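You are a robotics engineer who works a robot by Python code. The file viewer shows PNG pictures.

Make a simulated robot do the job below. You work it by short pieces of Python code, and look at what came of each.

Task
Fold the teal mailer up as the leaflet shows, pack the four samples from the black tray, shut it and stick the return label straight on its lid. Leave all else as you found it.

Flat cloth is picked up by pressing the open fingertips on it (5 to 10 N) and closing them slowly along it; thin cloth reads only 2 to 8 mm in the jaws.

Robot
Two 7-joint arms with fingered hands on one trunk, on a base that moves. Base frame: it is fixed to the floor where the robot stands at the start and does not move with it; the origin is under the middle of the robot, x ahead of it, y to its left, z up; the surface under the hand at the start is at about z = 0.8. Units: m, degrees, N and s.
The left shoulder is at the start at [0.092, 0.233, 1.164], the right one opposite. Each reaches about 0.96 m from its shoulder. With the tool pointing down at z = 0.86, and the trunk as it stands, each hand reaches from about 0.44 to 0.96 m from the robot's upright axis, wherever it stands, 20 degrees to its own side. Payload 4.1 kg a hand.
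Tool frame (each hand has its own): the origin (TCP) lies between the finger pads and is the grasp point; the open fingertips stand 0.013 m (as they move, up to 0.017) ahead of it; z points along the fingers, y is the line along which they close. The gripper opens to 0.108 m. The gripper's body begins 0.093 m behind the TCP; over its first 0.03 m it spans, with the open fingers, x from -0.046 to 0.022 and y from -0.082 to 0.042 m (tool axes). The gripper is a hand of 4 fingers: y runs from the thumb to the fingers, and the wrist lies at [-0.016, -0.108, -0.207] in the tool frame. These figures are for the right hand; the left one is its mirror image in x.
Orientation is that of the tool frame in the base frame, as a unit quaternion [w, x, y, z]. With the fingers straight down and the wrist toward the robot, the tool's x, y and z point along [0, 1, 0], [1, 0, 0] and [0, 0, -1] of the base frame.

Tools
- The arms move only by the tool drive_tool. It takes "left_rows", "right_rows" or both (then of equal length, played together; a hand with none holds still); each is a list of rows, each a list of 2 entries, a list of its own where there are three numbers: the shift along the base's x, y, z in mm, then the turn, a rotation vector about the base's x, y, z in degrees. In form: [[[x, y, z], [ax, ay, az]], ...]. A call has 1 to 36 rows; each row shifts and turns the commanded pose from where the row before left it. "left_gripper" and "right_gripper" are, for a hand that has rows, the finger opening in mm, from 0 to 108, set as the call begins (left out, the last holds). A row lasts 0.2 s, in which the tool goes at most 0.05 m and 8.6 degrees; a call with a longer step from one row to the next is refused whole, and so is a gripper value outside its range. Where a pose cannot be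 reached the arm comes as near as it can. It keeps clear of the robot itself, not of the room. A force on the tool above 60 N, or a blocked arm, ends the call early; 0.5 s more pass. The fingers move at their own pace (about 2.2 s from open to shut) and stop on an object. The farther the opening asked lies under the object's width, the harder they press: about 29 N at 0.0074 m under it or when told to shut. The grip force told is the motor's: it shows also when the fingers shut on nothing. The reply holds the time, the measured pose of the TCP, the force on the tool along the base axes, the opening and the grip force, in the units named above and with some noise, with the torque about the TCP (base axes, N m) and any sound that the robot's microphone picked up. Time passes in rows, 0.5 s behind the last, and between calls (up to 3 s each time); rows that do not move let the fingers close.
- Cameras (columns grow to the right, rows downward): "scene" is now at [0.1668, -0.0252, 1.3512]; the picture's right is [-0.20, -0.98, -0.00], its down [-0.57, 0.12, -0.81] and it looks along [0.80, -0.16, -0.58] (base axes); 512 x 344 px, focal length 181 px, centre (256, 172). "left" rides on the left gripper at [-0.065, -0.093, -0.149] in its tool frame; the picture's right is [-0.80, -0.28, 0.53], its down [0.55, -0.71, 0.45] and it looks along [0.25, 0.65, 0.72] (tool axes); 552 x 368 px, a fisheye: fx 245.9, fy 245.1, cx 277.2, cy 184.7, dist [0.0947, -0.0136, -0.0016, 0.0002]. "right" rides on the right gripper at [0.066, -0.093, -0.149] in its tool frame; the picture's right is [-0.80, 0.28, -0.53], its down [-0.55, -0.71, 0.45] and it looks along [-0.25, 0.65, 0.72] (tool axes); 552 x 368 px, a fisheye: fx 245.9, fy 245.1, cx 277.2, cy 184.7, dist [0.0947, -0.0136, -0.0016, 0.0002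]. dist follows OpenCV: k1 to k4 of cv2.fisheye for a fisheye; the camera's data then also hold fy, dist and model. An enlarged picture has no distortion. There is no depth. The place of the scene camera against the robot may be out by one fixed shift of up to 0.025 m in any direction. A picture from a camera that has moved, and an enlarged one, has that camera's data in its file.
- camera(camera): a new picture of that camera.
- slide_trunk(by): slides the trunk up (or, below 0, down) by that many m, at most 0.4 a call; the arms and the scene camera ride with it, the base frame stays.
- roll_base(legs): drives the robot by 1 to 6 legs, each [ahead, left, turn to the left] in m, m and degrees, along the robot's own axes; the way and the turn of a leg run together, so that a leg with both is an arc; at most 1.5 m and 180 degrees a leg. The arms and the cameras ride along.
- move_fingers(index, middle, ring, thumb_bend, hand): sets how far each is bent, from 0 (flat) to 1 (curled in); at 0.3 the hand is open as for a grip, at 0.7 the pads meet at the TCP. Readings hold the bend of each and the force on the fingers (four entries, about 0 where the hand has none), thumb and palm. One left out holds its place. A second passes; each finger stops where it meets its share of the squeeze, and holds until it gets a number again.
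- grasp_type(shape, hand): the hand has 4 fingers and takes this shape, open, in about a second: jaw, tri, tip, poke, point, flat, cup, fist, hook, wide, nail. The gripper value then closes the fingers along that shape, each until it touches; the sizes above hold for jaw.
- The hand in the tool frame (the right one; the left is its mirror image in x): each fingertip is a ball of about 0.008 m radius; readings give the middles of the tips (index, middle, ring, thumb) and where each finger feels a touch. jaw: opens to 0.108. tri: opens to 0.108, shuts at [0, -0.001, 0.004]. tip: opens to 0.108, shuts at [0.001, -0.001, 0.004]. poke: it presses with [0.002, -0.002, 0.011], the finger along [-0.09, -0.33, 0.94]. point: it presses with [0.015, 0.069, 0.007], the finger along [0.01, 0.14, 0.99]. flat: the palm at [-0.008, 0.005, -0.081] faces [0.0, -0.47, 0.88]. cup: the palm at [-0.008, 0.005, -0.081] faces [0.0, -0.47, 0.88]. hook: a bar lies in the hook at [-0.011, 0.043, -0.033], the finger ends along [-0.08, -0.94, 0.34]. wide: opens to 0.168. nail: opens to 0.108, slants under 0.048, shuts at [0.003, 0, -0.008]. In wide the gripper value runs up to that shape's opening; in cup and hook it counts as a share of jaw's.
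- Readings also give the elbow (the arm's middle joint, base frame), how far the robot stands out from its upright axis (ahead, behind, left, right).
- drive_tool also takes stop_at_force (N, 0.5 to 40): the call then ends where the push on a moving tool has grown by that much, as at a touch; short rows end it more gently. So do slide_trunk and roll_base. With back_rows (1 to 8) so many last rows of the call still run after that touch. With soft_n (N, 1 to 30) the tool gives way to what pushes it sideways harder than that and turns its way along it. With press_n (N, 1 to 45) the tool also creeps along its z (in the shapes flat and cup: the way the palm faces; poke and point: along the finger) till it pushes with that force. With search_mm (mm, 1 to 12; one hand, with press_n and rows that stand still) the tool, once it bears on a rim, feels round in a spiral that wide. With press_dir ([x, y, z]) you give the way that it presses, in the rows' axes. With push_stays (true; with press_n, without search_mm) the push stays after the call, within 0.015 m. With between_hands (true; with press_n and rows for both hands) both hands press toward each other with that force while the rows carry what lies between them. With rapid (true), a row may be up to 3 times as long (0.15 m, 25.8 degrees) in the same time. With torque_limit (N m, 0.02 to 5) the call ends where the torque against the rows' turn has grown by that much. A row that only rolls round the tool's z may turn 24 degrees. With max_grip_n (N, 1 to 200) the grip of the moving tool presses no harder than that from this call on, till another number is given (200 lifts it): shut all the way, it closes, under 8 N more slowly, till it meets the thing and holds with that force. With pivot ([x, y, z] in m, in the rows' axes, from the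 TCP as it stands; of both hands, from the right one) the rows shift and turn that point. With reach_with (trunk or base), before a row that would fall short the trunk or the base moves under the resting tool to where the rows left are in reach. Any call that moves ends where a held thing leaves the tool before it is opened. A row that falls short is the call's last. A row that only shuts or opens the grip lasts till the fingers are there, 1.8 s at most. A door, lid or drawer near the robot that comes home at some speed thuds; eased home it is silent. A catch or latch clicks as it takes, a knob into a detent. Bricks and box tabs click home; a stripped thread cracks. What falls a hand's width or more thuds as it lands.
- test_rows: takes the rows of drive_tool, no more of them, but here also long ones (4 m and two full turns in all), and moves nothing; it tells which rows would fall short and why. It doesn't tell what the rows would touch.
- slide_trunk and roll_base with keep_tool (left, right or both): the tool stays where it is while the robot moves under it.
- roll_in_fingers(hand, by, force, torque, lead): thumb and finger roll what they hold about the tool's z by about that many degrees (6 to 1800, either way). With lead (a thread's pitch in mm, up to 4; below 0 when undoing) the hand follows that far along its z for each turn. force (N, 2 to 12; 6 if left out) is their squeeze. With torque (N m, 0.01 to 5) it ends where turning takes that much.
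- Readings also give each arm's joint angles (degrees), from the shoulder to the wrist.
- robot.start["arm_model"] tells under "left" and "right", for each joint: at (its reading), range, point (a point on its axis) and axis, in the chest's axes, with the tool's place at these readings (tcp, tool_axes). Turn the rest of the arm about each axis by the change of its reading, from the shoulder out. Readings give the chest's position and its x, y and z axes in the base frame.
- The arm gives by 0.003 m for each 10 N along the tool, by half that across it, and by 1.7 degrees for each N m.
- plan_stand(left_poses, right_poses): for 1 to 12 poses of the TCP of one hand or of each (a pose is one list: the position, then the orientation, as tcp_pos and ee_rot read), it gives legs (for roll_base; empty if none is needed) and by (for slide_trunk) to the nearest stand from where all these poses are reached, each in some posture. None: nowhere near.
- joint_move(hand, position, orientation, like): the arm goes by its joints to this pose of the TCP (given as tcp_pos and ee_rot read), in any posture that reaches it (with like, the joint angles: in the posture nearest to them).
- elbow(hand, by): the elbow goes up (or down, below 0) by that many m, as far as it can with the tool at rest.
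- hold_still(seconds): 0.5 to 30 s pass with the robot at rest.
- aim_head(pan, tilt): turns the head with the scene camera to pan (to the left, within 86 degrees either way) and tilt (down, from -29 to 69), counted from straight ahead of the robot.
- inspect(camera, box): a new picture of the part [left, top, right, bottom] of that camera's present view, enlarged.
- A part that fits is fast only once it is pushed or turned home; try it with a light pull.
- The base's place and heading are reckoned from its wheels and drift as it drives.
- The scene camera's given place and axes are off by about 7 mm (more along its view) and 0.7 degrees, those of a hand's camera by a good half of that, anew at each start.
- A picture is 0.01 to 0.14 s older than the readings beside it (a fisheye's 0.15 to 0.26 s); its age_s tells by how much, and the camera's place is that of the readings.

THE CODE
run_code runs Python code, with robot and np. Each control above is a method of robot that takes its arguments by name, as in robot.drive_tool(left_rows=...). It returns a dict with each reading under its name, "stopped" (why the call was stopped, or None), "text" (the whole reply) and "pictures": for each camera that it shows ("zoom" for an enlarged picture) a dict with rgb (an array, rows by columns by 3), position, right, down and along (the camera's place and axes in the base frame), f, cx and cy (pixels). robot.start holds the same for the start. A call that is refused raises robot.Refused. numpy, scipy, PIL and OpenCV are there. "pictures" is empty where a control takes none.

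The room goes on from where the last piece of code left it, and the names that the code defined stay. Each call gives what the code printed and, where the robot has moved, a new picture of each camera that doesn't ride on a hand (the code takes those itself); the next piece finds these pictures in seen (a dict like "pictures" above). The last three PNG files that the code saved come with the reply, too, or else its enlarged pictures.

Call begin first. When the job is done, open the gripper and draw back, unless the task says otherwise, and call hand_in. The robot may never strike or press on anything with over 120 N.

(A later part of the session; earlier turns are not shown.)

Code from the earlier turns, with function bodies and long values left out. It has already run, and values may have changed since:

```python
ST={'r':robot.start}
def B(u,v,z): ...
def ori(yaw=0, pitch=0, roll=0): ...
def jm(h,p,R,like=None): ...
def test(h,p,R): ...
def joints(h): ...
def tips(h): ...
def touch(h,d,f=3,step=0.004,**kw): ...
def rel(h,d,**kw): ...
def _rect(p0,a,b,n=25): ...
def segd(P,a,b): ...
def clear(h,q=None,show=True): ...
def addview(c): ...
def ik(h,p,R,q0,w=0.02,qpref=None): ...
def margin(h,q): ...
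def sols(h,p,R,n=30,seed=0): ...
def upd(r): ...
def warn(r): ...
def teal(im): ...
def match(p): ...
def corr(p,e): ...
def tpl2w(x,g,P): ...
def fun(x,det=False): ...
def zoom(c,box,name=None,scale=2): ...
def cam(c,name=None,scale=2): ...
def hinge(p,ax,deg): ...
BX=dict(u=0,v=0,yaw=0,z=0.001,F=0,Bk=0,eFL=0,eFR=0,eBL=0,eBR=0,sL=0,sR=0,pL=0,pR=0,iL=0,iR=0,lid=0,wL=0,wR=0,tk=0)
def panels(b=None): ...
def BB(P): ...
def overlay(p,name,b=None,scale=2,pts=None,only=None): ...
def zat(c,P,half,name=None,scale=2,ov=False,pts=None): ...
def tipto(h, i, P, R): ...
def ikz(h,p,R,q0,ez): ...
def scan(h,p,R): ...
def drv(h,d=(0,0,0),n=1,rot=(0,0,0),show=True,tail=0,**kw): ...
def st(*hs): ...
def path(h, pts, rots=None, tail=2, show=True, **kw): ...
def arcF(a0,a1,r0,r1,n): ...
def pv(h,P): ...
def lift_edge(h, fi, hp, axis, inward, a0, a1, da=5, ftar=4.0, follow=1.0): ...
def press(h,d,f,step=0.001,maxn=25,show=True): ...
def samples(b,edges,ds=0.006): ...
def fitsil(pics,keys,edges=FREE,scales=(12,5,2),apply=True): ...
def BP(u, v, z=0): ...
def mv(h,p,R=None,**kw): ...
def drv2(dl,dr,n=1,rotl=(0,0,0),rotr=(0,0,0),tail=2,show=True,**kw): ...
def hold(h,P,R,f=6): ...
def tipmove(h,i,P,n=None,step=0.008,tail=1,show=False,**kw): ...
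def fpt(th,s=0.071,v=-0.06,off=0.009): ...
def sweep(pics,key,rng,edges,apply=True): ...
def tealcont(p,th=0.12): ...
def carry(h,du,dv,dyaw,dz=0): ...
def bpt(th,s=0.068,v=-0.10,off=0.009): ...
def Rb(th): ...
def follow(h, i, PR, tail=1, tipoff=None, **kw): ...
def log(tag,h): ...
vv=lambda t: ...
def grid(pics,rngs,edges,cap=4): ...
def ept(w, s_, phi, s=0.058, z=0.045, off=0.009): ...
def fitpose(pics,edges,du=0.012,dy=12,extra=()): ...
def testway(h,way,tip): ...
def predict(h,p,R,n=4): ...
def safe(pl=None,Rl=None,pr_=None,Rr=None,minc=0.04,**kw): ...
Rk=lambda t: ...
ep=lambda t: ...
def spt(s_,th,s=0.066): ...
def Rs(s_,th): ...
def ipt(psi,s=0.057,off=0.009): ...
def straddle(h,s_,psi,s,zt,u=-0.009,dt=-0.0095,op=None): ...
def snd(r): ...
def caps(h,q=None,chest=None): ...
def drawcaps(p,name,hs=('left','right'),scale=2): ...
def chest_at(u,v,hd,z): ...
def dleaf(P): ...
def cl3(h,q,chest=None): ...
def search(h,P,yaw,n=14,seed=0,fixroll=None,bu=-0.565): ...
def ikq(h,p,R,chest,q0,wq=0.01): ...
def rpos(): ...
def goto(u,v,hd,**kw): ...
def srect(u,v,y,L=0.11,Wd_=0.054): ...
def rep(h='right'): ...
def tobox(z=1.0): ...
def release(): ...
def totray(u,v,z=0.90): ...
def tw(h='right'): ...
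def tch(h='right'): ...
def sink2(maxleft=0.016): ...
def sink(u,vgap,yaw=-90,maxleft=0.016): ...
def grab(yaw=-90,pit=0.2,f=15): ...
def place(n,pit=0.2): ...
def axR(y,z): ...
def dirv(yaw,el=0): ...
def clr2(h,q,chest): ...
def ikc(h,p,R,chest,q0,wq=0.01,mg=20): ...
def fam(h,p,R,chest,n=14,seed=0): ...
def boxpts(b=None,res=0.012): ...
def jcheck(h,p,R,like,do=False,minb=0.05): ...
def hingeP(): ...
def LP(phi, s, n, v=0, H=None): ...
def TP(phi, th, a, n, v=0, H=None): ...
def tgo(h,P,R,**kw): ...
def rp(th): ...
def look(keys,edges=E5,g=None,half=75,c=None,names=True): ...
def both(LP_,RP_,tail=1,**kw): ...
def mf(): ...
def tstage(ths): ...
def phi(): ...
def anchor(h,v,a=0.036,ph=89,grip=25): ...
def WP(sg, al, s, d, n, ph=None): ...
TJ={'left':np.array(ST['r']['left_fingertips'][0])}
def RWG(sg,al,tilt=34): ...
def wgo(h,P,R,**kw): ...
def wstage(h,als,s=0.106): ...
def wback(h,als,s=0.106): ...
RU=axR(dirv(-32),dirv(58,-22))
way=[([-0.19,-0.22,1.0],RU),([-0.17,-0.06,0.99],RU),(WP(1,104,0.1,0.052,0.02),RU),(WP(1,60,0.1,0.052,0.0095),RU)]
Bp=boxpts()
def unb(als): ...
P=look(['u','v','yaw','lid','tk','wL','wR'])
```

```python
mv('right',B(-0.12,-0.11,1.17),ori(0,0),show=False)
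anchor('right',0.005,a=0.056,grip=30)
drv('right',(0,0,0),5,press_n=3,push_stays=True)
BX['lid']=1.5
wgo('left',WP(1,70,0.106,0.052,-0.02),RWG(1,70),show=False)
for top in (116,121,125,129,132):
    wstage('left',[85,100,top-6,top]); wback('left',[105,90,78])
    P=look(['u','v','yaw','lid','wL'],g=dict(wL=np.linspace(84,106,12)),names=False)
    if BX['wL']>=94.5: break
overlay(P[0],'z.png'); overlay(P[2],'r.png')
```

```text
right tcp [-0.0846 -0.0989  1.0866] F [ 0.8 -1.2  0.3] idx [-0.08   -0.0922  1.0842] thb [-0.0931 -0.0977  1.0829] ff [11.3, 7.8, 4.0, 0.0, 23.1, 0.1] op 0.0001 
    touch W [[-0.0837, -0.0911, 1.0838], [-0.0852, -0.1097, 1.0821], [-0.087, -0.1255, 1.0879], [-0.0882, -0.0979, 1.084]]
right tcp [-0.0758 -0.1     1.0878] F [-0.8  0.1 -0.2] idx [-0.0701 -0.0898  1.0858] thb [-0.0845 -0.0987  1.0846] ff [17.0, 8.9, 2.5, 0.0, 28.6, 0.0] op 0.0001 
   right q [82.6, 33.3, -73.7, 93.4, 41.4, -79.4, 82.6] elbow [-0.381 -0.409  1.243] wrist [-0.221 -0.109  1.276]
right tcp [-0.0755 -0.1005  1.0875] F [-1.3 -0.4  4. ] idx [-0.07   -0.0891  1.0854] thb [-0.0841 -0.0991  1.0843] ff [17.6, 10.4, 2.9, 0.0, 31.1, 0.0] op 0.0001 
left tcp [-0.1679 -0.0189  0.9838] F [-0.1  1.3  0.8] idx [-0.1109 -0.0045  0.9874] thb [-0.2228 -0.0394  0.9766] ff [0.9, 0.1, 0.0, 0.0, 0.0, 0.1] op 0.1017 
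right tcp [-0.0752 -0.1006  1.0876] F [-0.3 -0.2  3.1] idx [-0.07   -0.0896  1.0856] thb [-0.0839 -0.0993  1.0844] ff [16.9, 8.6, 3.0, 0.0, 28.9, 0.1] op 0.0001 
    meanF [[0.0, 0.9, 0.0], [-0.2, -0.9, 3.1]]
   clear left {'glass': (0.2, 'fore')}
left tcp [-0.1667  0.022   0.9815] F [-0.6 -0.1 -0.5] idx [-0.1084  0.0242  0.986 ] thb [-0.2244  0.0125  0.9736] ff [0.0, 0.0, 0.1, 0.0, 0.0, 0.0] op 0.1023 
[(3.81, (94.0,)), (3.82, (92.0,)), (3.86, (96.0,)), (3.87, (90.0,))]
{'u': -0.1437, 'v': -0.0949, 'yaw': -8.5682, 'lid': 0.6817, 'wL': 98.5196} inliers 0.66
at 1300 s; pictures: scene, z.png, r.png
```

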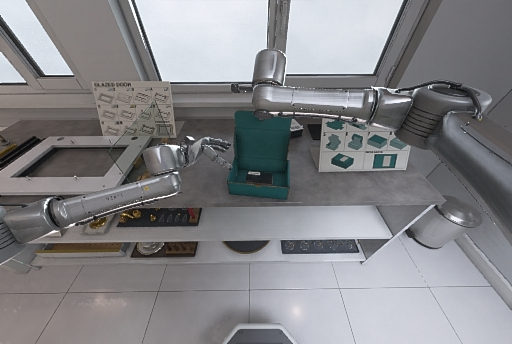

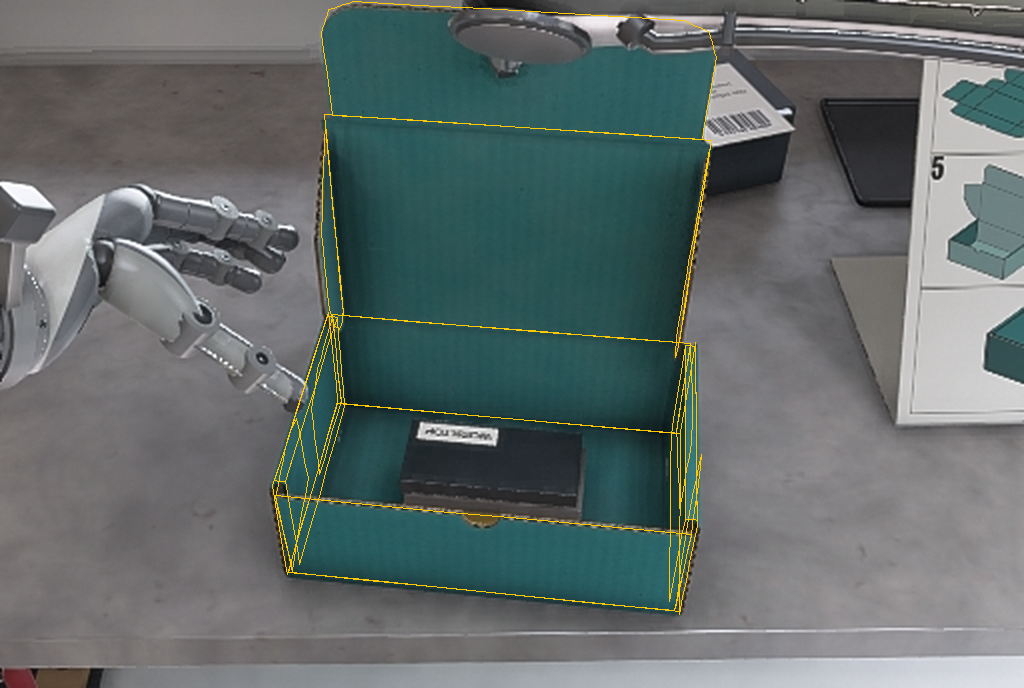

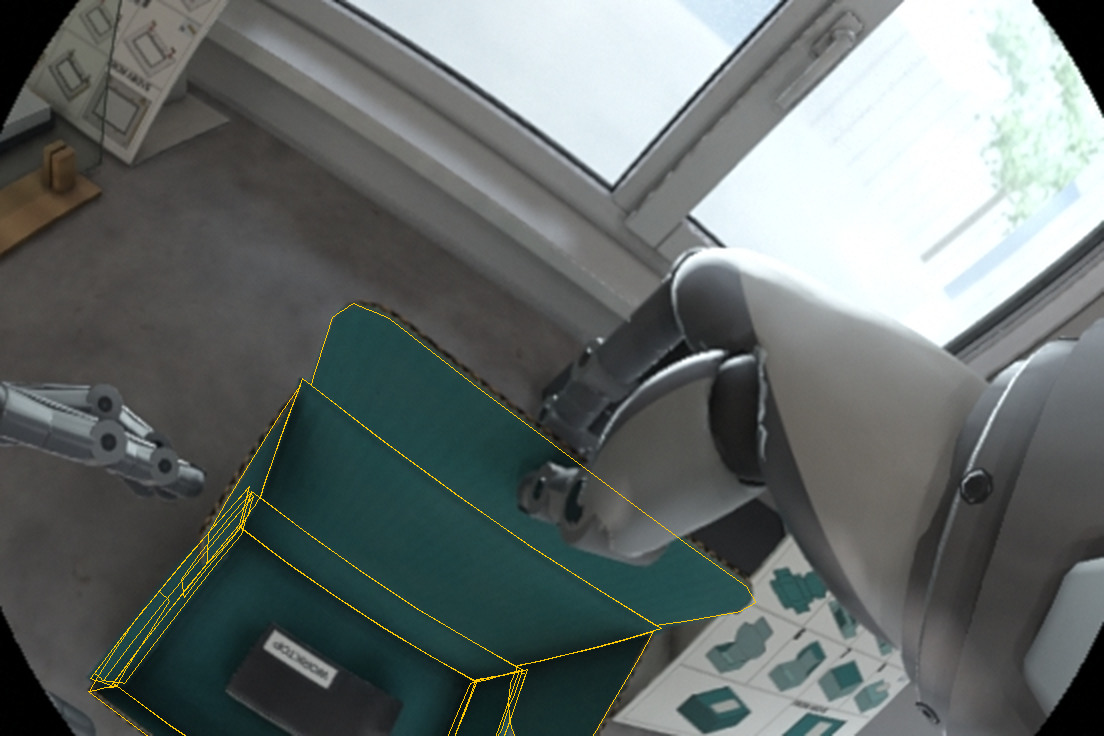

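```python
wgo('left',[-0.13,0.11,1.02],RWG(1,70),show=False)
drv('right',(0,0,0.0008),1,tail=1)
drv('right',(0,0,0),6,rot=(0,0,7.5),tail=2); tch()
BX.update(u=-0.143,v=-0.104,yaw=-1.5)
P=look(['u','v','yaw','Bk','lid','tk','wL','wR'],g=dict(yaw=np.linspace(-9,1,6),v=np.linspace(-0.108,-0.094,5),u=[-0.148,-0.144,-0.14]))
```

```text
right tcp [-0.0747 -0.0989  1.0885] F [0.3 0.6 0.5] idx [-0.0689 -0.0876  1.0853] thb [-0.0835 -0.0976  1.0852] ff [13.4, 8.4, 2.4, 0.1, 24.7, 0.0] op 0.0 
right tcp [-0.0747 -0.0992  1.0882] F [ 0.1 -0.4  0.7] idx [-0.0689 -0.0929  1.0851] thb [-0.0818 -0.0986  1.0847] ff [13.1, 9.3, 1.3, 0.0, 23.6, 0.0] op 0.0005 
    touch W [[-0.0739, -0.0922, 1.0857], [-0.0755, -0.1081, 1.0856], [-0.0786, -0.1259, 1.0896], [-0.078, -0.1, 1.0855]]
[(2.31, (-9.0, -0.094, -0.144)), (2.47, (-7.0, -0.094, -0.144)), (2.52, (-9.0, -0.094, -0.14)), (2.58, (-7.0, -0.0975, -0.144))]
{'u': -0.1423, 'v': -0.0954, 'yaw': -8.5022, 'Bk': 92.3456, 'lid': -1.973, 'tk': 8.0565, 'wL': 98.8911, 'wR': 99.6982} inliers 0.66
at 1306 s; pictures: scene, z.png, l.png, r.png
```

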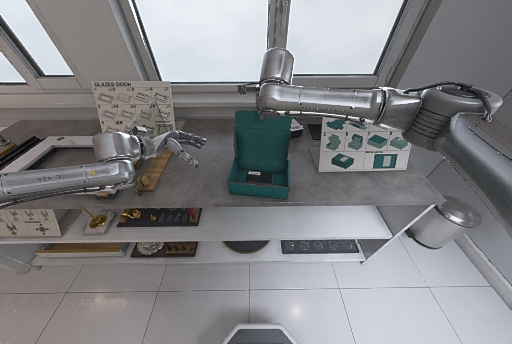

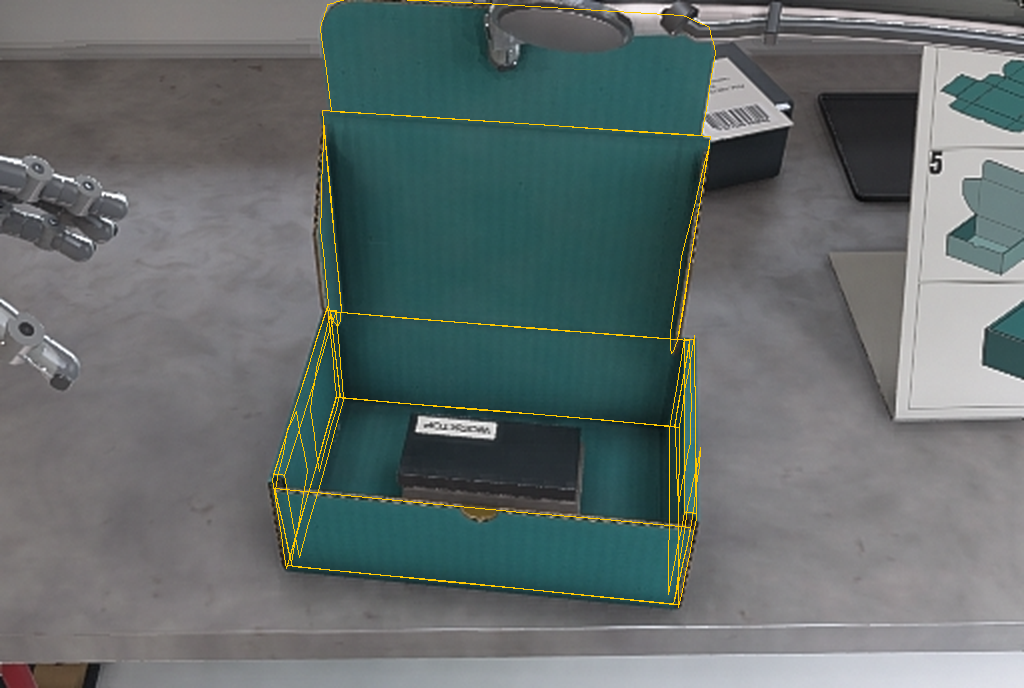

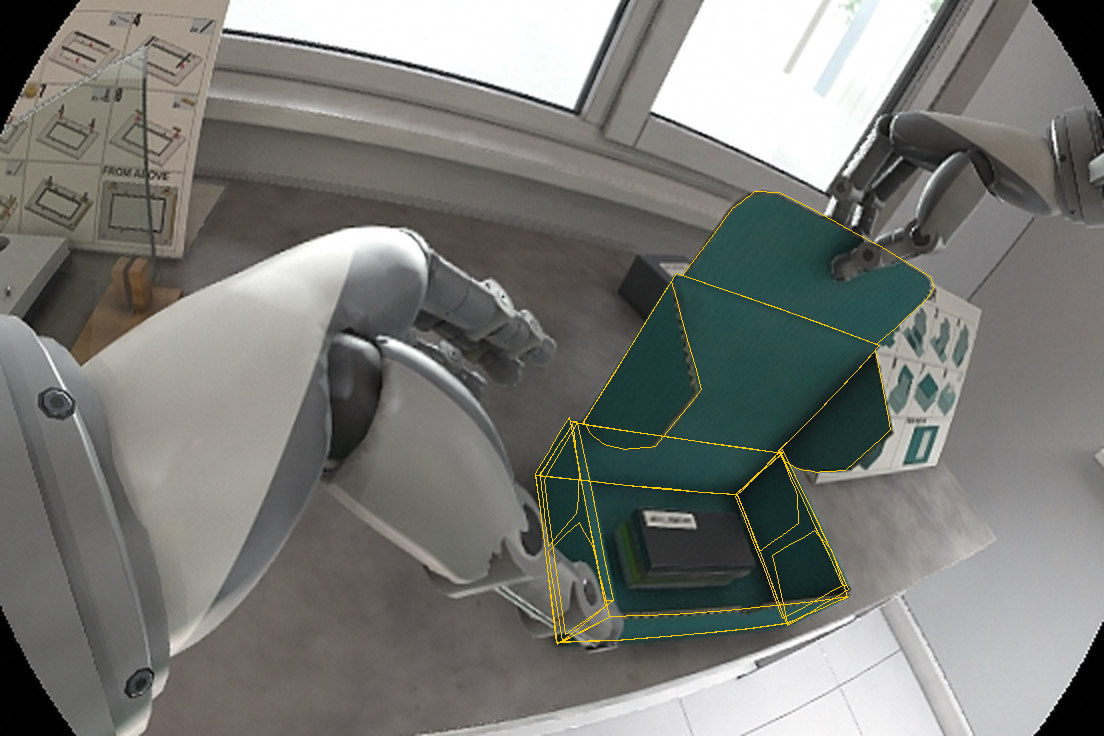

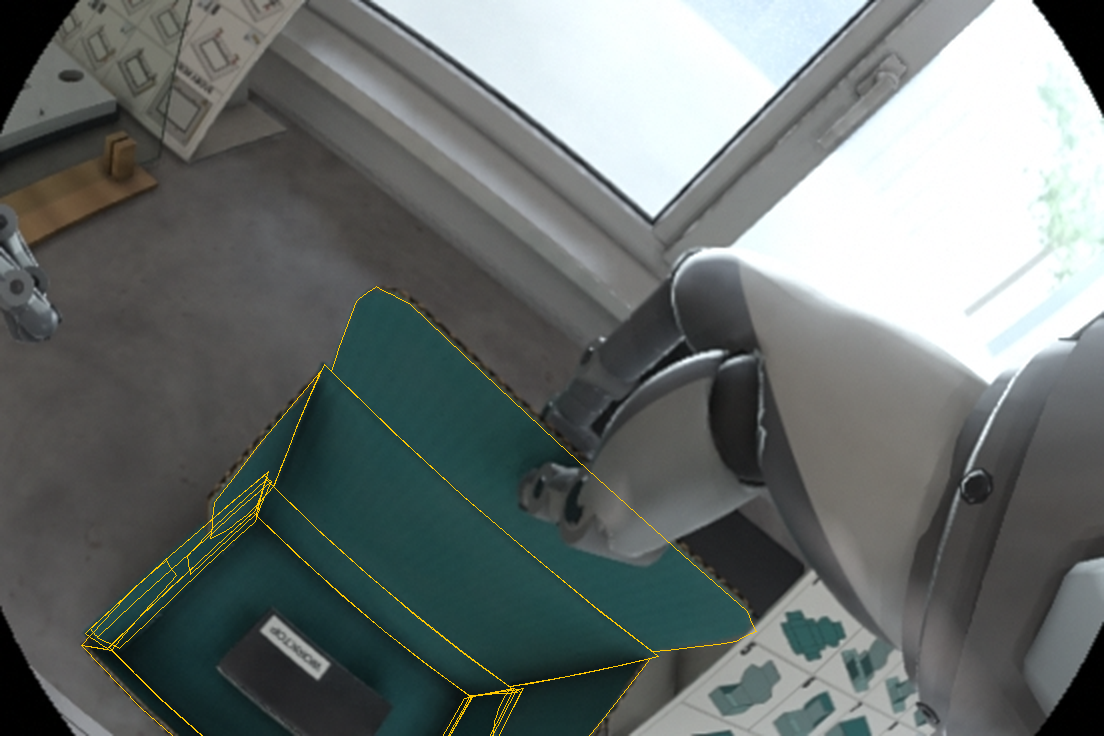

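```python
BX.update(u=-0.1435,Bk=90,lid=2)
drv('right',(0,0,0),5,rot=(0,0,-7.5),right_gripper=30,show=False); drv('right',(0,0,0.05),3,show=False)
mv('right',B(-0.2,-0.09,1.13),ori(-8),show=False)
Pw=BP(-0.081,0.005,0.060)
mv('right',BB(Pw+[0,0,0.07]),ori(BX['yaw']),show=False); mv('right',BB(Pw),ori(BX['yaw'])); joints('right')
drv('right',(0,0,0),7,right_gripper=0,max_grip_n=18); tch()
carry('right',-0.130-BX['u'],-0.098-BX['v'],-BX['yaw']+1.5); tch()
drv('right',(0,0,0),5,right_gripper=26)
drv('right',(0,0,0.06),3)
mv('right',B(-0.22,-0.1,1.12),ori(0))
BX.update(yaw=0,lid=4)
P=look(['u','v','yaw','F','lid','tk','wL','wR'],g=dict(u=BX['u']+np.linspace(-0.006,0.006,4),v=BX['v']+np.linspace(-0.008,0.008,5),yaw=np.linspace(-6,3,7)))
```

```text
right tcp [-0.2229 -0.0782  0.8601] F [-0.6 -0.2  0. ] idx [-0.1987 -0.072   0.8556] thb [-0.2463 -0.0759  0.857 ] ff [0.0, 0.1, 0.0, 0.0, 0.1, 0.1] op 0.0299 
   min clearance 0.283
   right q [63.6, 26.9, -83.6, 104.5, 27.7, -87.7, 102.7] elbow [-0.414 -0.406  1.1  ] wrist [-0.336 -0.076  1.069]
right tcp [-0.223  -0.0779  0.86  ] F [-0.3  1.2  0.2] idx [-0.2199 -0.0762  0.8557] thb [-0.234  -0.0752  0.8562] ff [18.0, 16.2, 1.8, 0.0, 18.9, 0.1] op 0.0 
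    touch W [[-0.2203, -0.0794, 0.8563], [-0.2208, -0.0844, 0.8559], [-0.2284, -0.1039, 0.8605], [-0.227, -0.0761, 0.8567]]
right tcp [-0.2107 -0.0925  0.86  ] F [-0.5  1.  -0.2] idx [-0.2094 -0.0834  0.8564] thb [-0.2218 -0.093   0.8563] ff [13.9, 4.3, 0.5, 0.1, 19.8, 0.0] op 0.0 
   clear right {}
    touch W [[-0.2139, -0.0842, 0.8551], [-0.2134, -0.1009, 0.8568], [-0.2149, -0.1201, 0.8601], [-0.2168, -0.0922, 0.8565]]
right tcp [-0.2103 -0.0928  0.86  ] F [-0.7 -0.5  0.1] idx [-0.1899 -0.083   0.8559] thb [-0.2323 -0.095   0.857 ] ff [0.0, 0.0, 0.0, 0.0, 0.0, 0.1] op 0.0275 
right tcp [-0.2098 -0.0942  0.9195] F [0.7 0.1 0.2] idx [-0.1894 -0.0844  0.9154] thb [-0.2318 -0.0962  0.9165] ff [0.1, 0.0, 0.0, 0.0, 0.0, 0.1] op 0.0275 
right tcp [-0.2202 -0.0998  1.1202] F [-0.1  0.6  0.3] idx [-0.1995 -0.0904  1.1161] thb [-0.2422 -0.1012  1.1173] ff [0.0, 0.0, 0.0, 0.0, 0.0, 0.0] op 0.0275 
   min clearance 0.279
[(1.73, (-0.132, -0.098, 0.0)), (1.74, (-0.132, -0.098, 1.5)), (1.81, (-0.136, -0.098, 0.0)), (1.83, (-0.136, -0.098, 1.5))]
{'u': -0.1345, 'v': -0.099, 'yaw': 0.5329, 'F': 84.9912, 'lid': 3.3991, 'tk': 11.593, 'wL': 98.2052, 'wR': 104.319} inliers 0.75
at 1323 s; pictures: scene, z.png, l.png, r.png
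```

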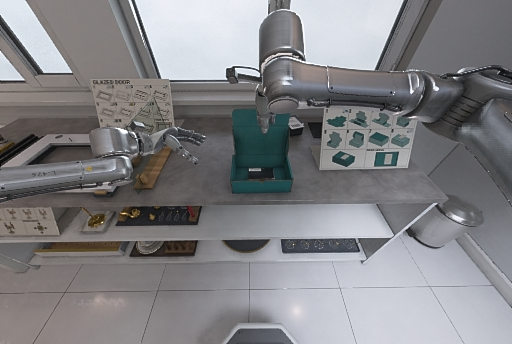

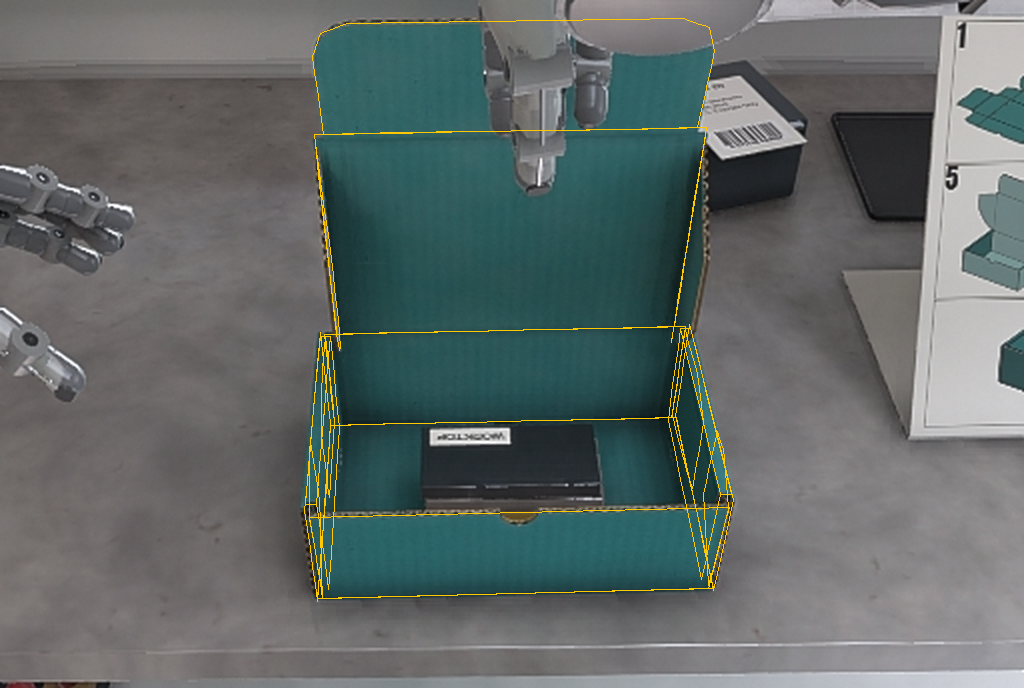

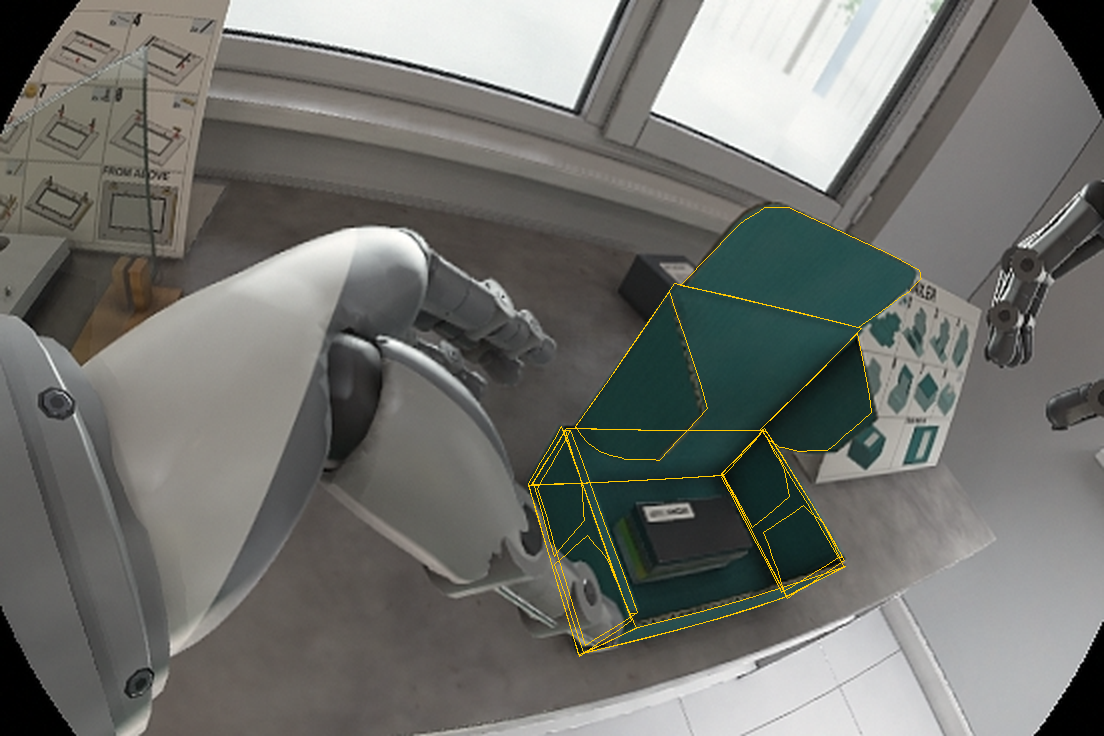

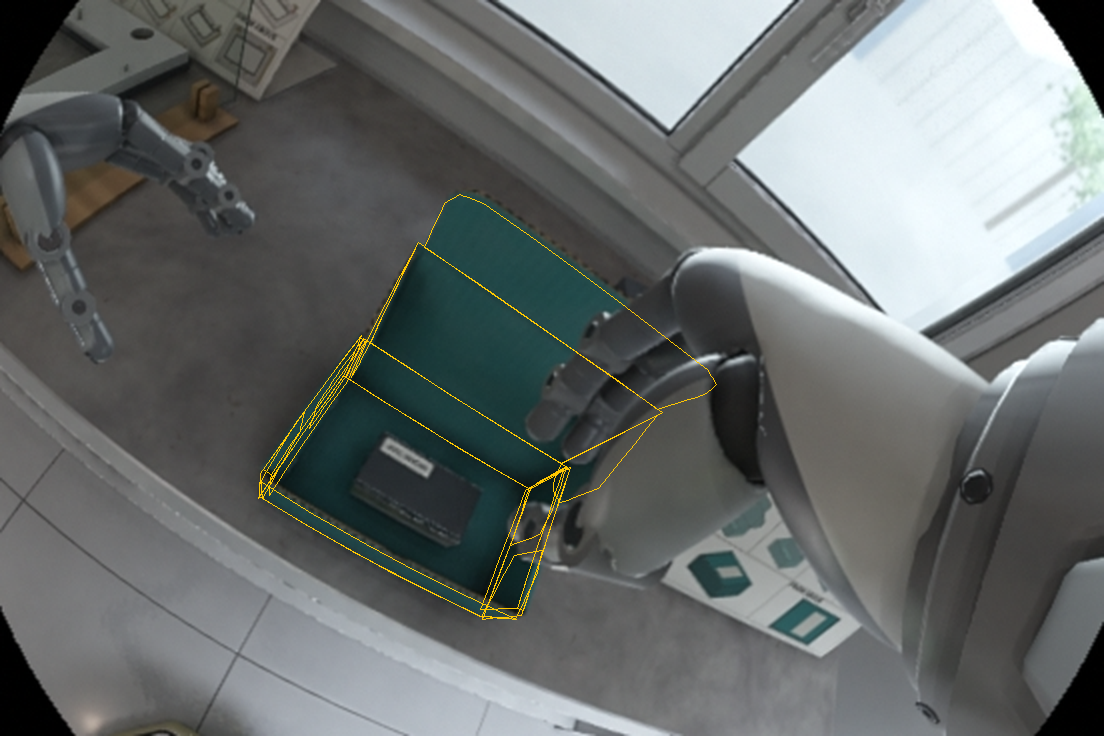

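```python
BX.update(wL=97,wR=96)
upd(robot.grasp_type(shape='tri',hand='right')); drv('right',(0,0,0),8,right_gripper=34,show=False)
y=BX['yaw']; p0=phi(); th=BX['tk']; pit=90-(p0-th); VA=0.0
mv('right',B(-0.14,-0.1,1.16),ori(y,pit),show=False)
mv('right',BB(TP(p0,th,0.11,0,VA)),ori(y,pit),show=False)
mv('right',BB(TP(p0,th,0.057,0,VA)),ori(y,pit)); joints('right'); print(ST['r']['right_fingertips'])
drv('right',(0,0,0),9,right_gripper=0,max_grip_n=10); tch()
drv('right',(0,0,0),4,right_gripper=0,max_grip_n=30); tch()
def OP(th,c=6,lead=4):
    a=0.053; t=np.radians(th); ph=90+c+np.degrees(np.arctan2(a*np.sin(t),0.15+a*np.cos(t)))
    return TP(ph,th,0.057,0,VA),ori(BX['yaw'],90-(ph-th)+lead),ph
testway('right',[OP(t)[:2] for t in (14,30,50,70,90,104)],np.zeros(3))
P=look(['u','v','yaw','lid','tk'],names=False); overlay(P[0],'z.png'); overlay(P[1],'l.png')
```

```text
right tcp [-0.0823 -0.0993  1.0861] F [-1.3 -0.4  0. ] idx [-0.0579 -0.0901  1.0881] thb [-0.106  -0.1008  1.0765] ff [0.1, 0.0, 0.0, 0.1, 0.0, 0.0] op 0.0342 
   min clearance 0.265
   right q [80.4, 35.1, -72.7, 98.5, 34.2, -78.6, 83.6] elbow [-0.386 -0.423  1.219] wrist [-0.245 -0.115  1.258]
[[0.0091, 0.0241, 0.0046], [-0.0095, 0.0252, 0.0042], [-0.0272, -0.0083, -0.0584], [-0.0014, -0.0254, 0.003]]
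right tcp [-0.0813 -0.0987  1.0845] F [ 0.1 -0.4  0.6] idx [-0.0761 -0.0886  1.0813] thb [-0.0916 -0.0972  1.0783] ff [4.9, 4.2, 0.1, 0.0, 9.2, 0.0] op 0.0002 
    touch W [[-0.0819, -0.0884, 1.0804], [-0.0824, -0.1082, 1.0811], None, [-0.0848, -0.0975, 1.0791]]
right tcp [-0.0812 -0.0988  1.0844] F [ 1.1 -0.2 -1. ] idx [-0.0773 -0.0881  1.0809] thb [-0.0901 -0.0982  1.0783] ff [13.5, 14.2, 0.0, 0.1, 27.4, 0.0] op 0.0002 
    touch W [[-0.0818, -0.0888, 1.0793], [-0.081, -0.1075, 1.0811], None, [-0.084, -0.0978, 1.081]]
6 every row is in reach
{'u': -0.1346, 'v': -0.0986, 'yaw': 0.5643, 'lid': 5.0296, 'tk': 9.2113} inliers 0.6
at 1335 s; pictures: scene, z.png, l.png
```

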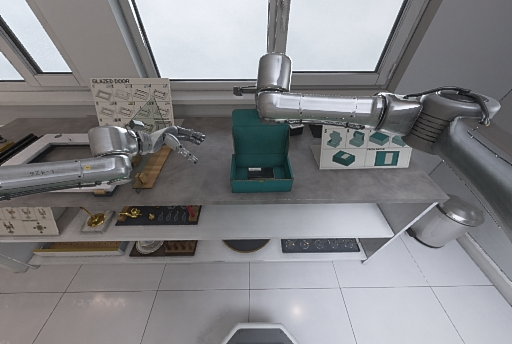

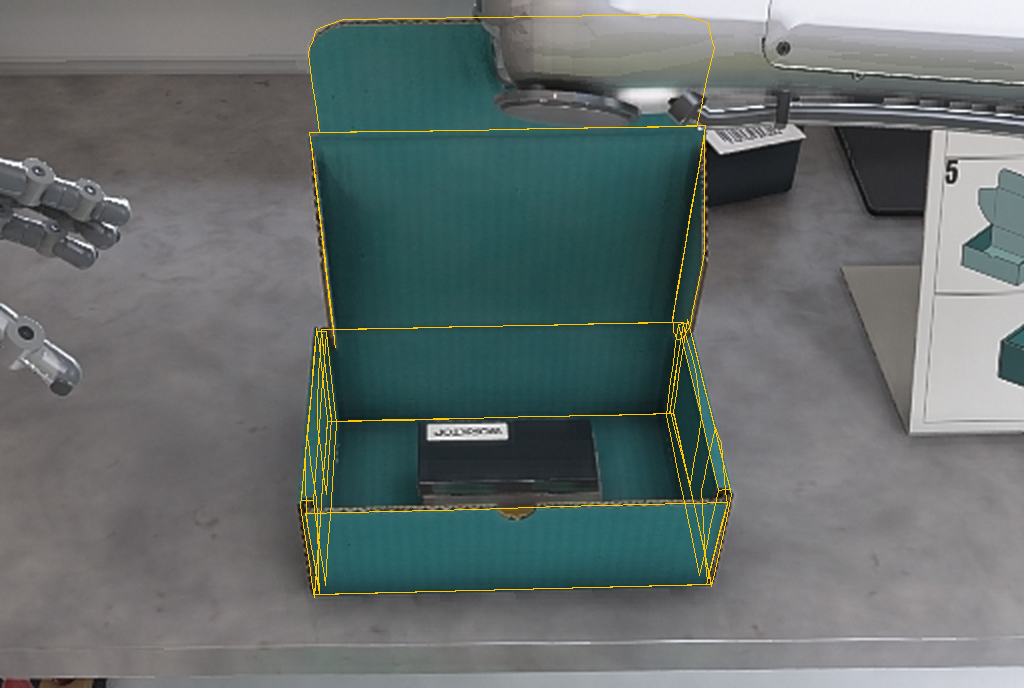

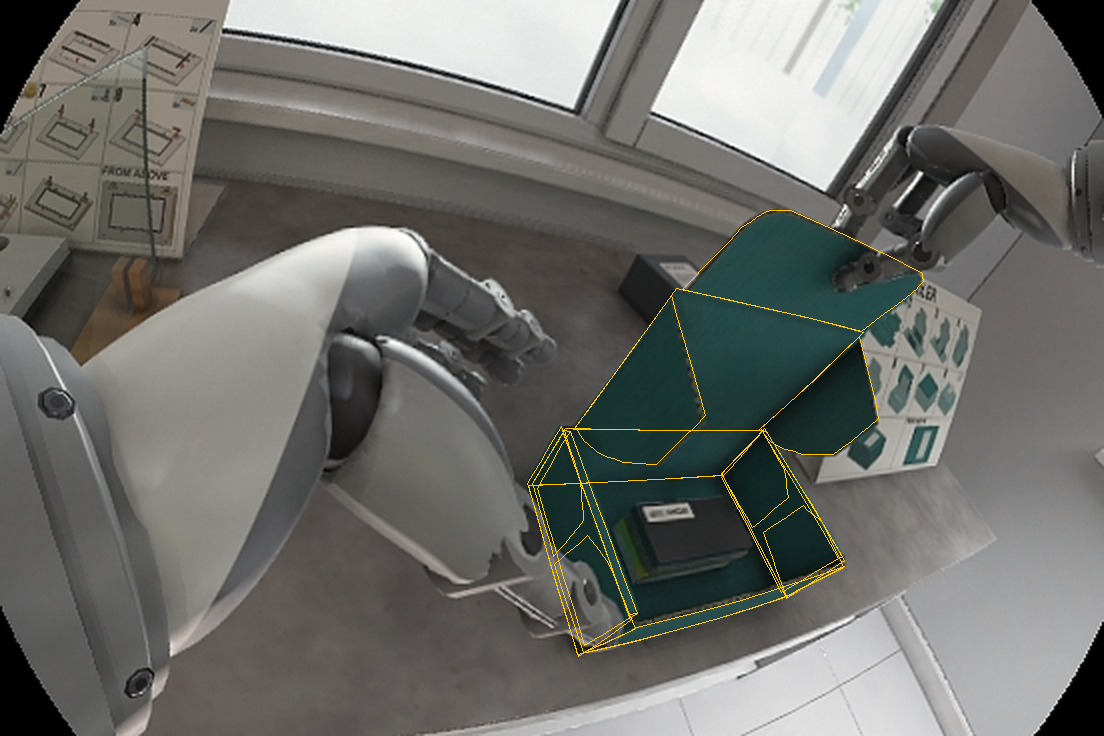

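```python
def OP(th,c=6,lead=4):
    a=0.0505; t=np.radians(th); ph=90+c+np.degrees(np.arctan2(a*np.sin(t),0.15+a*np.cos(t)))
    return TP(ph,th,0.0545,0,VA),ori(BX['yaw'],90-(ph-th)+lead),ph
def ostage(ths,**kw):
    follow('right',0,[OP(t,**kw)[:2] for t in ths],tipoff=np.zeros(3),tail=3); st('right'); mf(); tch()
ostage([11],c=0); ostage([13,16,20]); ostage([26,32]); ostage([38,45])
BX.update(lid=90-OP(45)[2],tk=45)
P=look(['u','v','yaw','Bk','lid','tk'],g=dict(lid=np.linspace(-25,-5,5),tk=np.linspace(25,55,7)),names=False); overlay(P[0],'z.png'); overlay(P[1],'l.png')
```

```text
right tcp [-0.0593 -0.0978  1.0875] F [-0.5 -0.3 -0.2] idx [-0.0556 -0.0872  1.0837] thb [-0.0685 -0.0972  1.0819] ff [13.2, 14.0, 0.0, 0.0, 27.8, 0.1] op 0.0002 
    meanF [[-0.0, 0.3, 0.2], [-0.4, 0.2, -0.1]]
    touch W [[-0.0602, -0.0875, 1.0835], [-0.0593, -0.1065, 1.0842], None, [-0.0637, -0.0966, 1.0837]]
right tcp [-0.0388 -0.0974  1.0854] F [ 0.  -0.9  5.8] idx [-0.0345 -0.0859  1.0814] thb [-0.047  -0.0961  1.0807] ff [15.4, 14.6, 0.0, 0.0, 30.5, 0.1] op 0.0002 
    meanF [[0.1, -0.0, -0.2], [-0.7, -0.3, 5.4]]
    touch W [[-0.0387, -0.0867, 1.0816], [-0.0393, -0.1064, 1.0823], None, [-0.0413, -0.0963, 1.0806]]
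right tcp [-0.04   -0.0982  1.0832] F [-0.6  1.1 12.9] idx [-0.0337 -0.0888  1.0802] thb [-0.0459 -0.0977  1.0788] ff [16.0, 15.8, 0.1, 0.0, 30.1, 0.0] op 0.0002 
    meanF [[0.1, -0.1, -0.1], [-0.4, -0.1, 13.1]]
    touch W [[-0.0391, -0.0883, 1.0789], [-0.0391, -0.1081, 1.0811], None, [-0.0424, -0.0973, 1.0784]]
right tcp [-0.0401 -0.0968  1.0757] F [ 0.4 -1.  15.4] idx [-0.0328 -0.0864  1.0737] thb [-0.0444 -0.0952  1.0702] ff [16.5, 17.4, 0.0, 0.1, 27.2, 0.0] op 0.0002 
    meanF [[-0.1, 0.1, 0.1], [0.5, -0.8, 16.0]]
    touch W [[-0.0364, -0.0868, 1.0719], [-0.0371, -0.1055, 1.0727], None, [-0.0406, -0.0955, 1.0722]]
[(3.42, (-15.0, 40.0)), (3.53, (-15.0, 45.0)), (3.55, (-20.0, 45.0)), (3.55, (-20.0, 50.0))]
{'u': -0.1323, 'v': -0.0983, 'yaw': 1.1557, 'Bk': 88.3232, 'lid': -11.8456, 'tk': 39.6975} inliers 0.53
at 1342 s; pictures: scene, z.png, l.png
```

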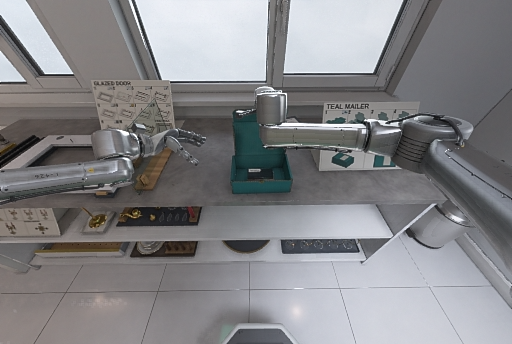

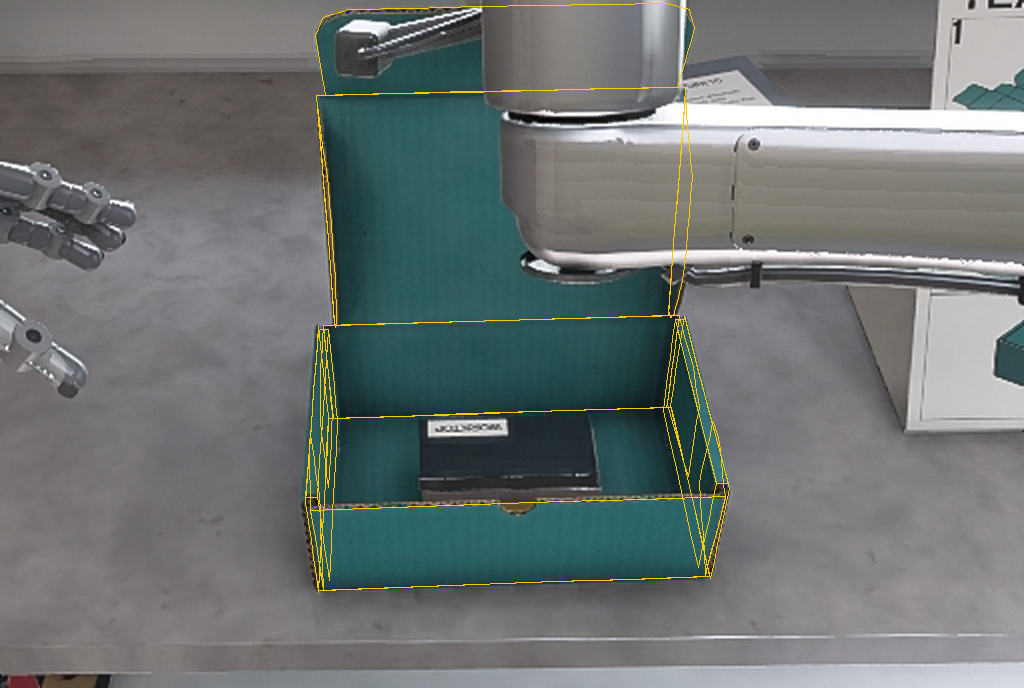

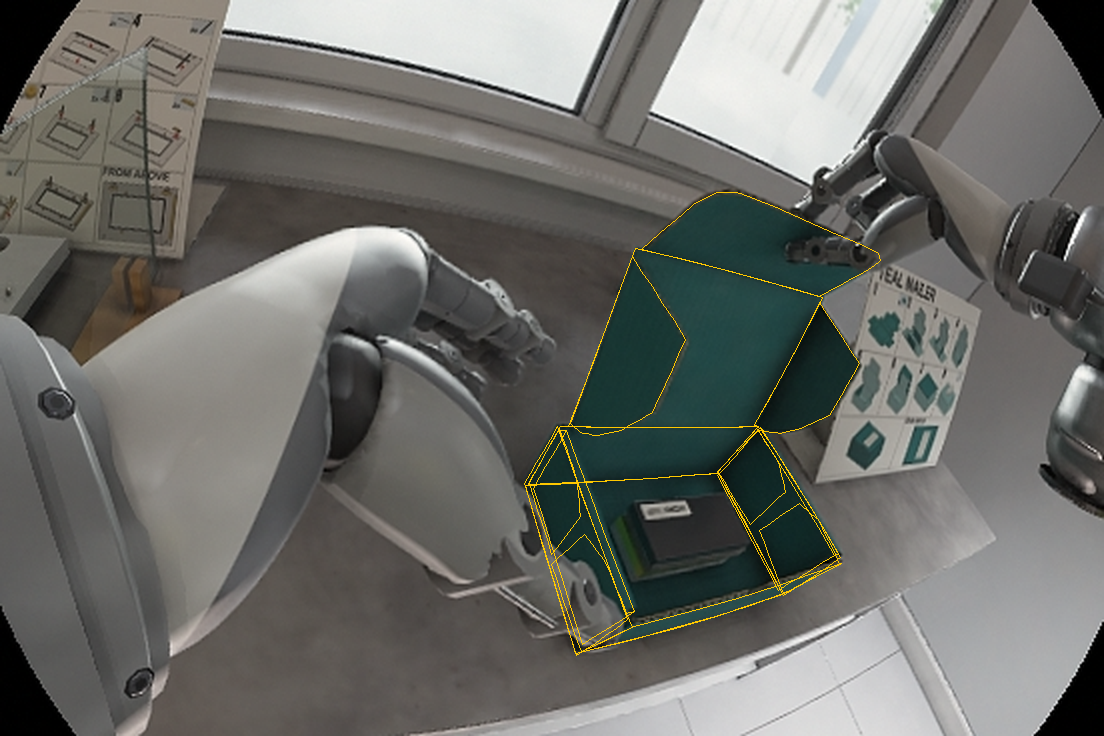

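```python
BX.update(u=-0.1345,Bk=90,yaw=0.6)
ostage([47,52],c=4); ostage([58,64],c=3); ostage([70,76],c=2); joints('right')
BX.update(lid=90-OP(76,2)[2],tk=74)
P=look(['u','v','yaw','Bk','lid','tk'],g=dict(lid=np.linspace(-28,-10,5),tk=np.linspace(55,85,7)),names=False); overlay(P[0],'z.png'); overlay(P[1],'l.png')
```

```text
right tcp [-0.0493 -0.0986  1.0672] F [-0.3  0.8 11.7] idx [-0.0417 -0.0883  1.0661] thb [-0.0534 -0.0974  1.0604] ff [17.1, 17.1, 0.0, 0.0, 27.1, 0.0] op 0.0002 
    meanF [[0.0, -0.0, -0.2], [-0.0, 0.3, 11.5]]
    touch W [[-0.0461, -0.0885, 1.0637], [-0.0468, -0.1074, 1.0639], None, [-0.0501, -0.0976, 1.0637]]
right tcp [-0.0519 -0.0983  1.0613] F [ 0.2 -2.4  8.3] idx [-0.0443 -0.0879  1.0617] thb [-0.0547 -0.0971  1.0539] ff [16.8, 15.9, 0.1, 0.0, 26.5, 0.0] op 0.0002 
    meanF [[0.1, -0.2, -0.1], [-0.3, -2.5, 9.0]]
    touch W [[-0.0483, -0.0878, 1.058], [-0.0485, -0.1072, 1.0587], None, [-0.0527, -0.0971, 1.0582]]
right tcp [-0.0559 -0.0967  1.0531] F [-1.  -2.4  7.2] idx [-0.0497 -0.0856  1.054 ] thb [-0.0572 -0.0956  1.0453] ff [18.7, 14.7, 0.0, 0.1, 27.2, 0.0] op 0.0002 
    meanF [[0.1, 0.2, 0.2], [-0.4, -2.7, 7.4]]
    touch W [[-0.0519, -0.0856, 1.0503], [-0.0525, -0.1062, 1.0512], None, [-0.0548, -0.0958, 1.0499]]
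   right q [64.3, 29.6, -83.5, 86.0, -34.3, -73.7, 111.0] elbow [-0.415 -0.421  1.109] wrist [-0.292 -0.114  1.059]
[(4.02, (-19.0, 80.0)), (4.1, (-19.0, 85.0)), (4.12, (-23.5, 85.0)), (4.21, (-23.5, 80.0))]
{'u': -0.1315, 'v': -0.0979, 'yaw': 1.419, 'Bk': 83.1886, 'lid': -6.7646, 'tk': 78.187} inliers 0.47
at 1347 s; pictures: scene, z.png, l.png
```

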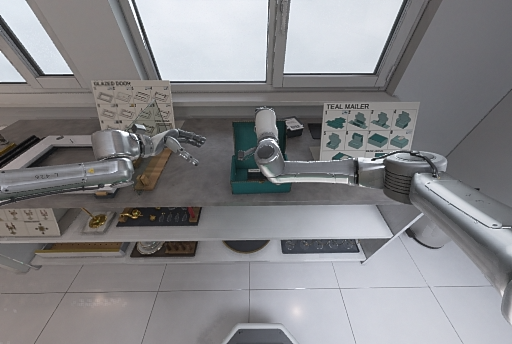

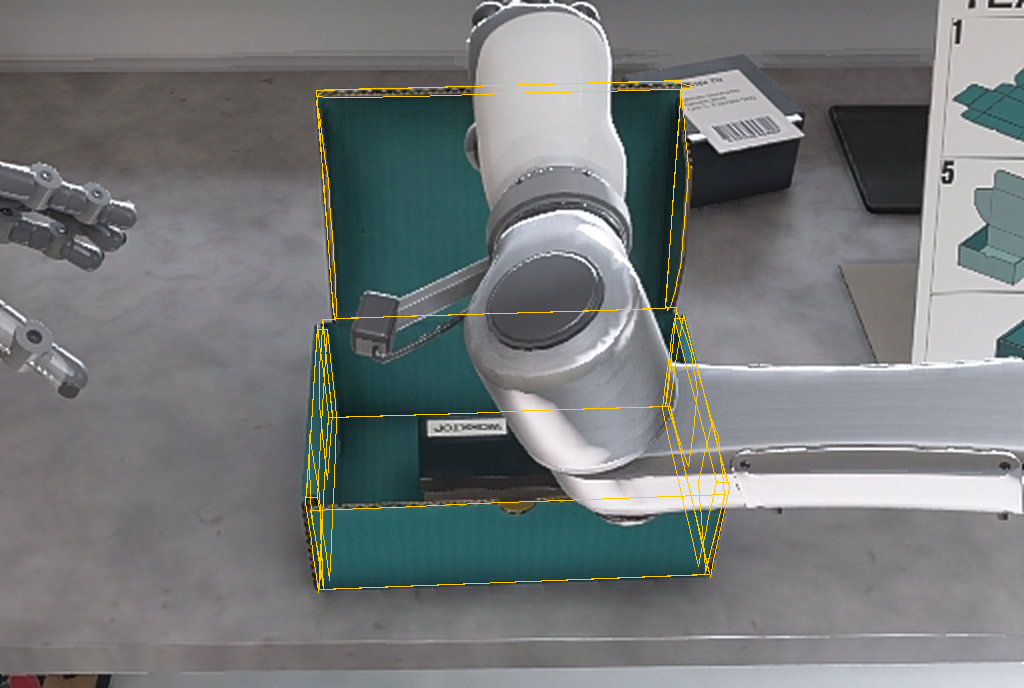

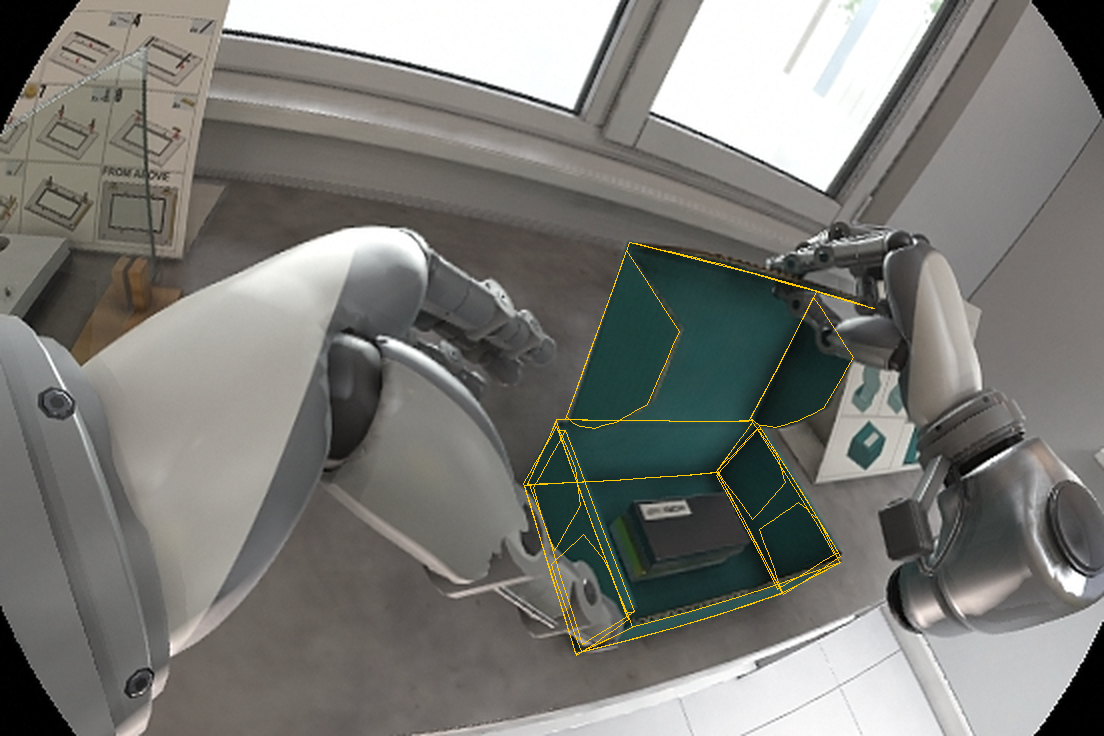

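```python
BX.update(u=-0.1345,yaw=0.8); Bp=boxpts(); BX['Bk']=86
def armbox(h,q=None,Bp_=None):
    Bq=boxpts() if Bp_ is None else Bp_
    return {n:round(float(segd(Bq,a,b)-r),3) for n,a,b,r in caps(h,q)[1:5]},round(min(min(a[2],b[2])-r for n,a,b,r in caps(h,q)),3)
Pq,R,ph=OP(104,c=3,lead=-6); q,e=ik('right',BB(Pq),R,np.array(ST['r']['right_joint angles'])); print(q.round(0),e,armbox('right',q,Bp))
ostage([82,88],c=2,lead=0); ostage([94,99,103],c=2,lead=-6); joints('right')
BX.update(lid=180-86-OP(103,2)[2],tk=103)
P=look(['u','v','yaw','Bk','lid','tk'],g=dict(lid=BX['lid']+np.linspace(-6,6,5),tk=np.linspace(90,112,7)),names=False); overlay(P[0],'z.png'); overlay(P[1],'l.png')
```

```text
[ 63.  25. -90.  71. -51. -77. 127.] 0.007124248801213472 ({'fore': 0.167, 'fore2': 0.0, 'wrist': 0.052, 'cam': 0.071}, np.float64(0.866))
right tcp [-0.0493 -0.0982  1.0417] F [-0.1 -2.5  5.9] idx [-0.0429 -0.0873  1.0448] thb [-0.0498 -0.0971  1.0338] ff [18.1, 16.0, 0.0, 0.0, 27.8, 0.0] op 0.0002 
    meanF [[-0.1, -0.1, 0.1], [-0.2, -1.8, 7.0]]
    touch W [[-0.0449, -0.0872, 1.0398], [-0.0447, -0.1063, 1.0402], None, [-0.0483, -0.0972, 1.0382]]
right tcp [-0.052  -0.0974  1.0305] F [ 0.7 -3.1  6.9] idx [-0.046  -0.0865  1.0346] thb [-0.0513 -0.0961  1.0226] ff [19.0, 16.7, 0.1, 0.0, 28.7, 0.0] op 0.0002 
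    meanF [[0.3, -0.1, -0.1], [0.2, -3.6, 7.1]]
    touch W [[-0.0455, -0.0868, 1.0291], [-0.0461, -0.1053, 1.029], None, [-0.0511, -0.0962, 1.0264]]
   right q [62.3, 25.5, -87.6, 73.7, -51.1, -77.8, 124.1] elbow [-0.419 -0.4    1.078] wrist [-0.282 -0.113  0.98 ]
[(3.83, (-17.540640896624666, 104.66666666666667)), (3.91, (-20.540640896624666, 112.0)), (3.91, (-20.540640896624666, 108.33333333333333)), (3.92, (-23.540640896624666, 112.0))]
{'u': -0.1319, 'v': -0.0974, 'yaw': 1.4342, 'Bk': 83.4952, 'lid': -12.5619, 'tk': 104.2183} inliers 0.46
at 1350 s; pictures: scene, z.png, l.png
```

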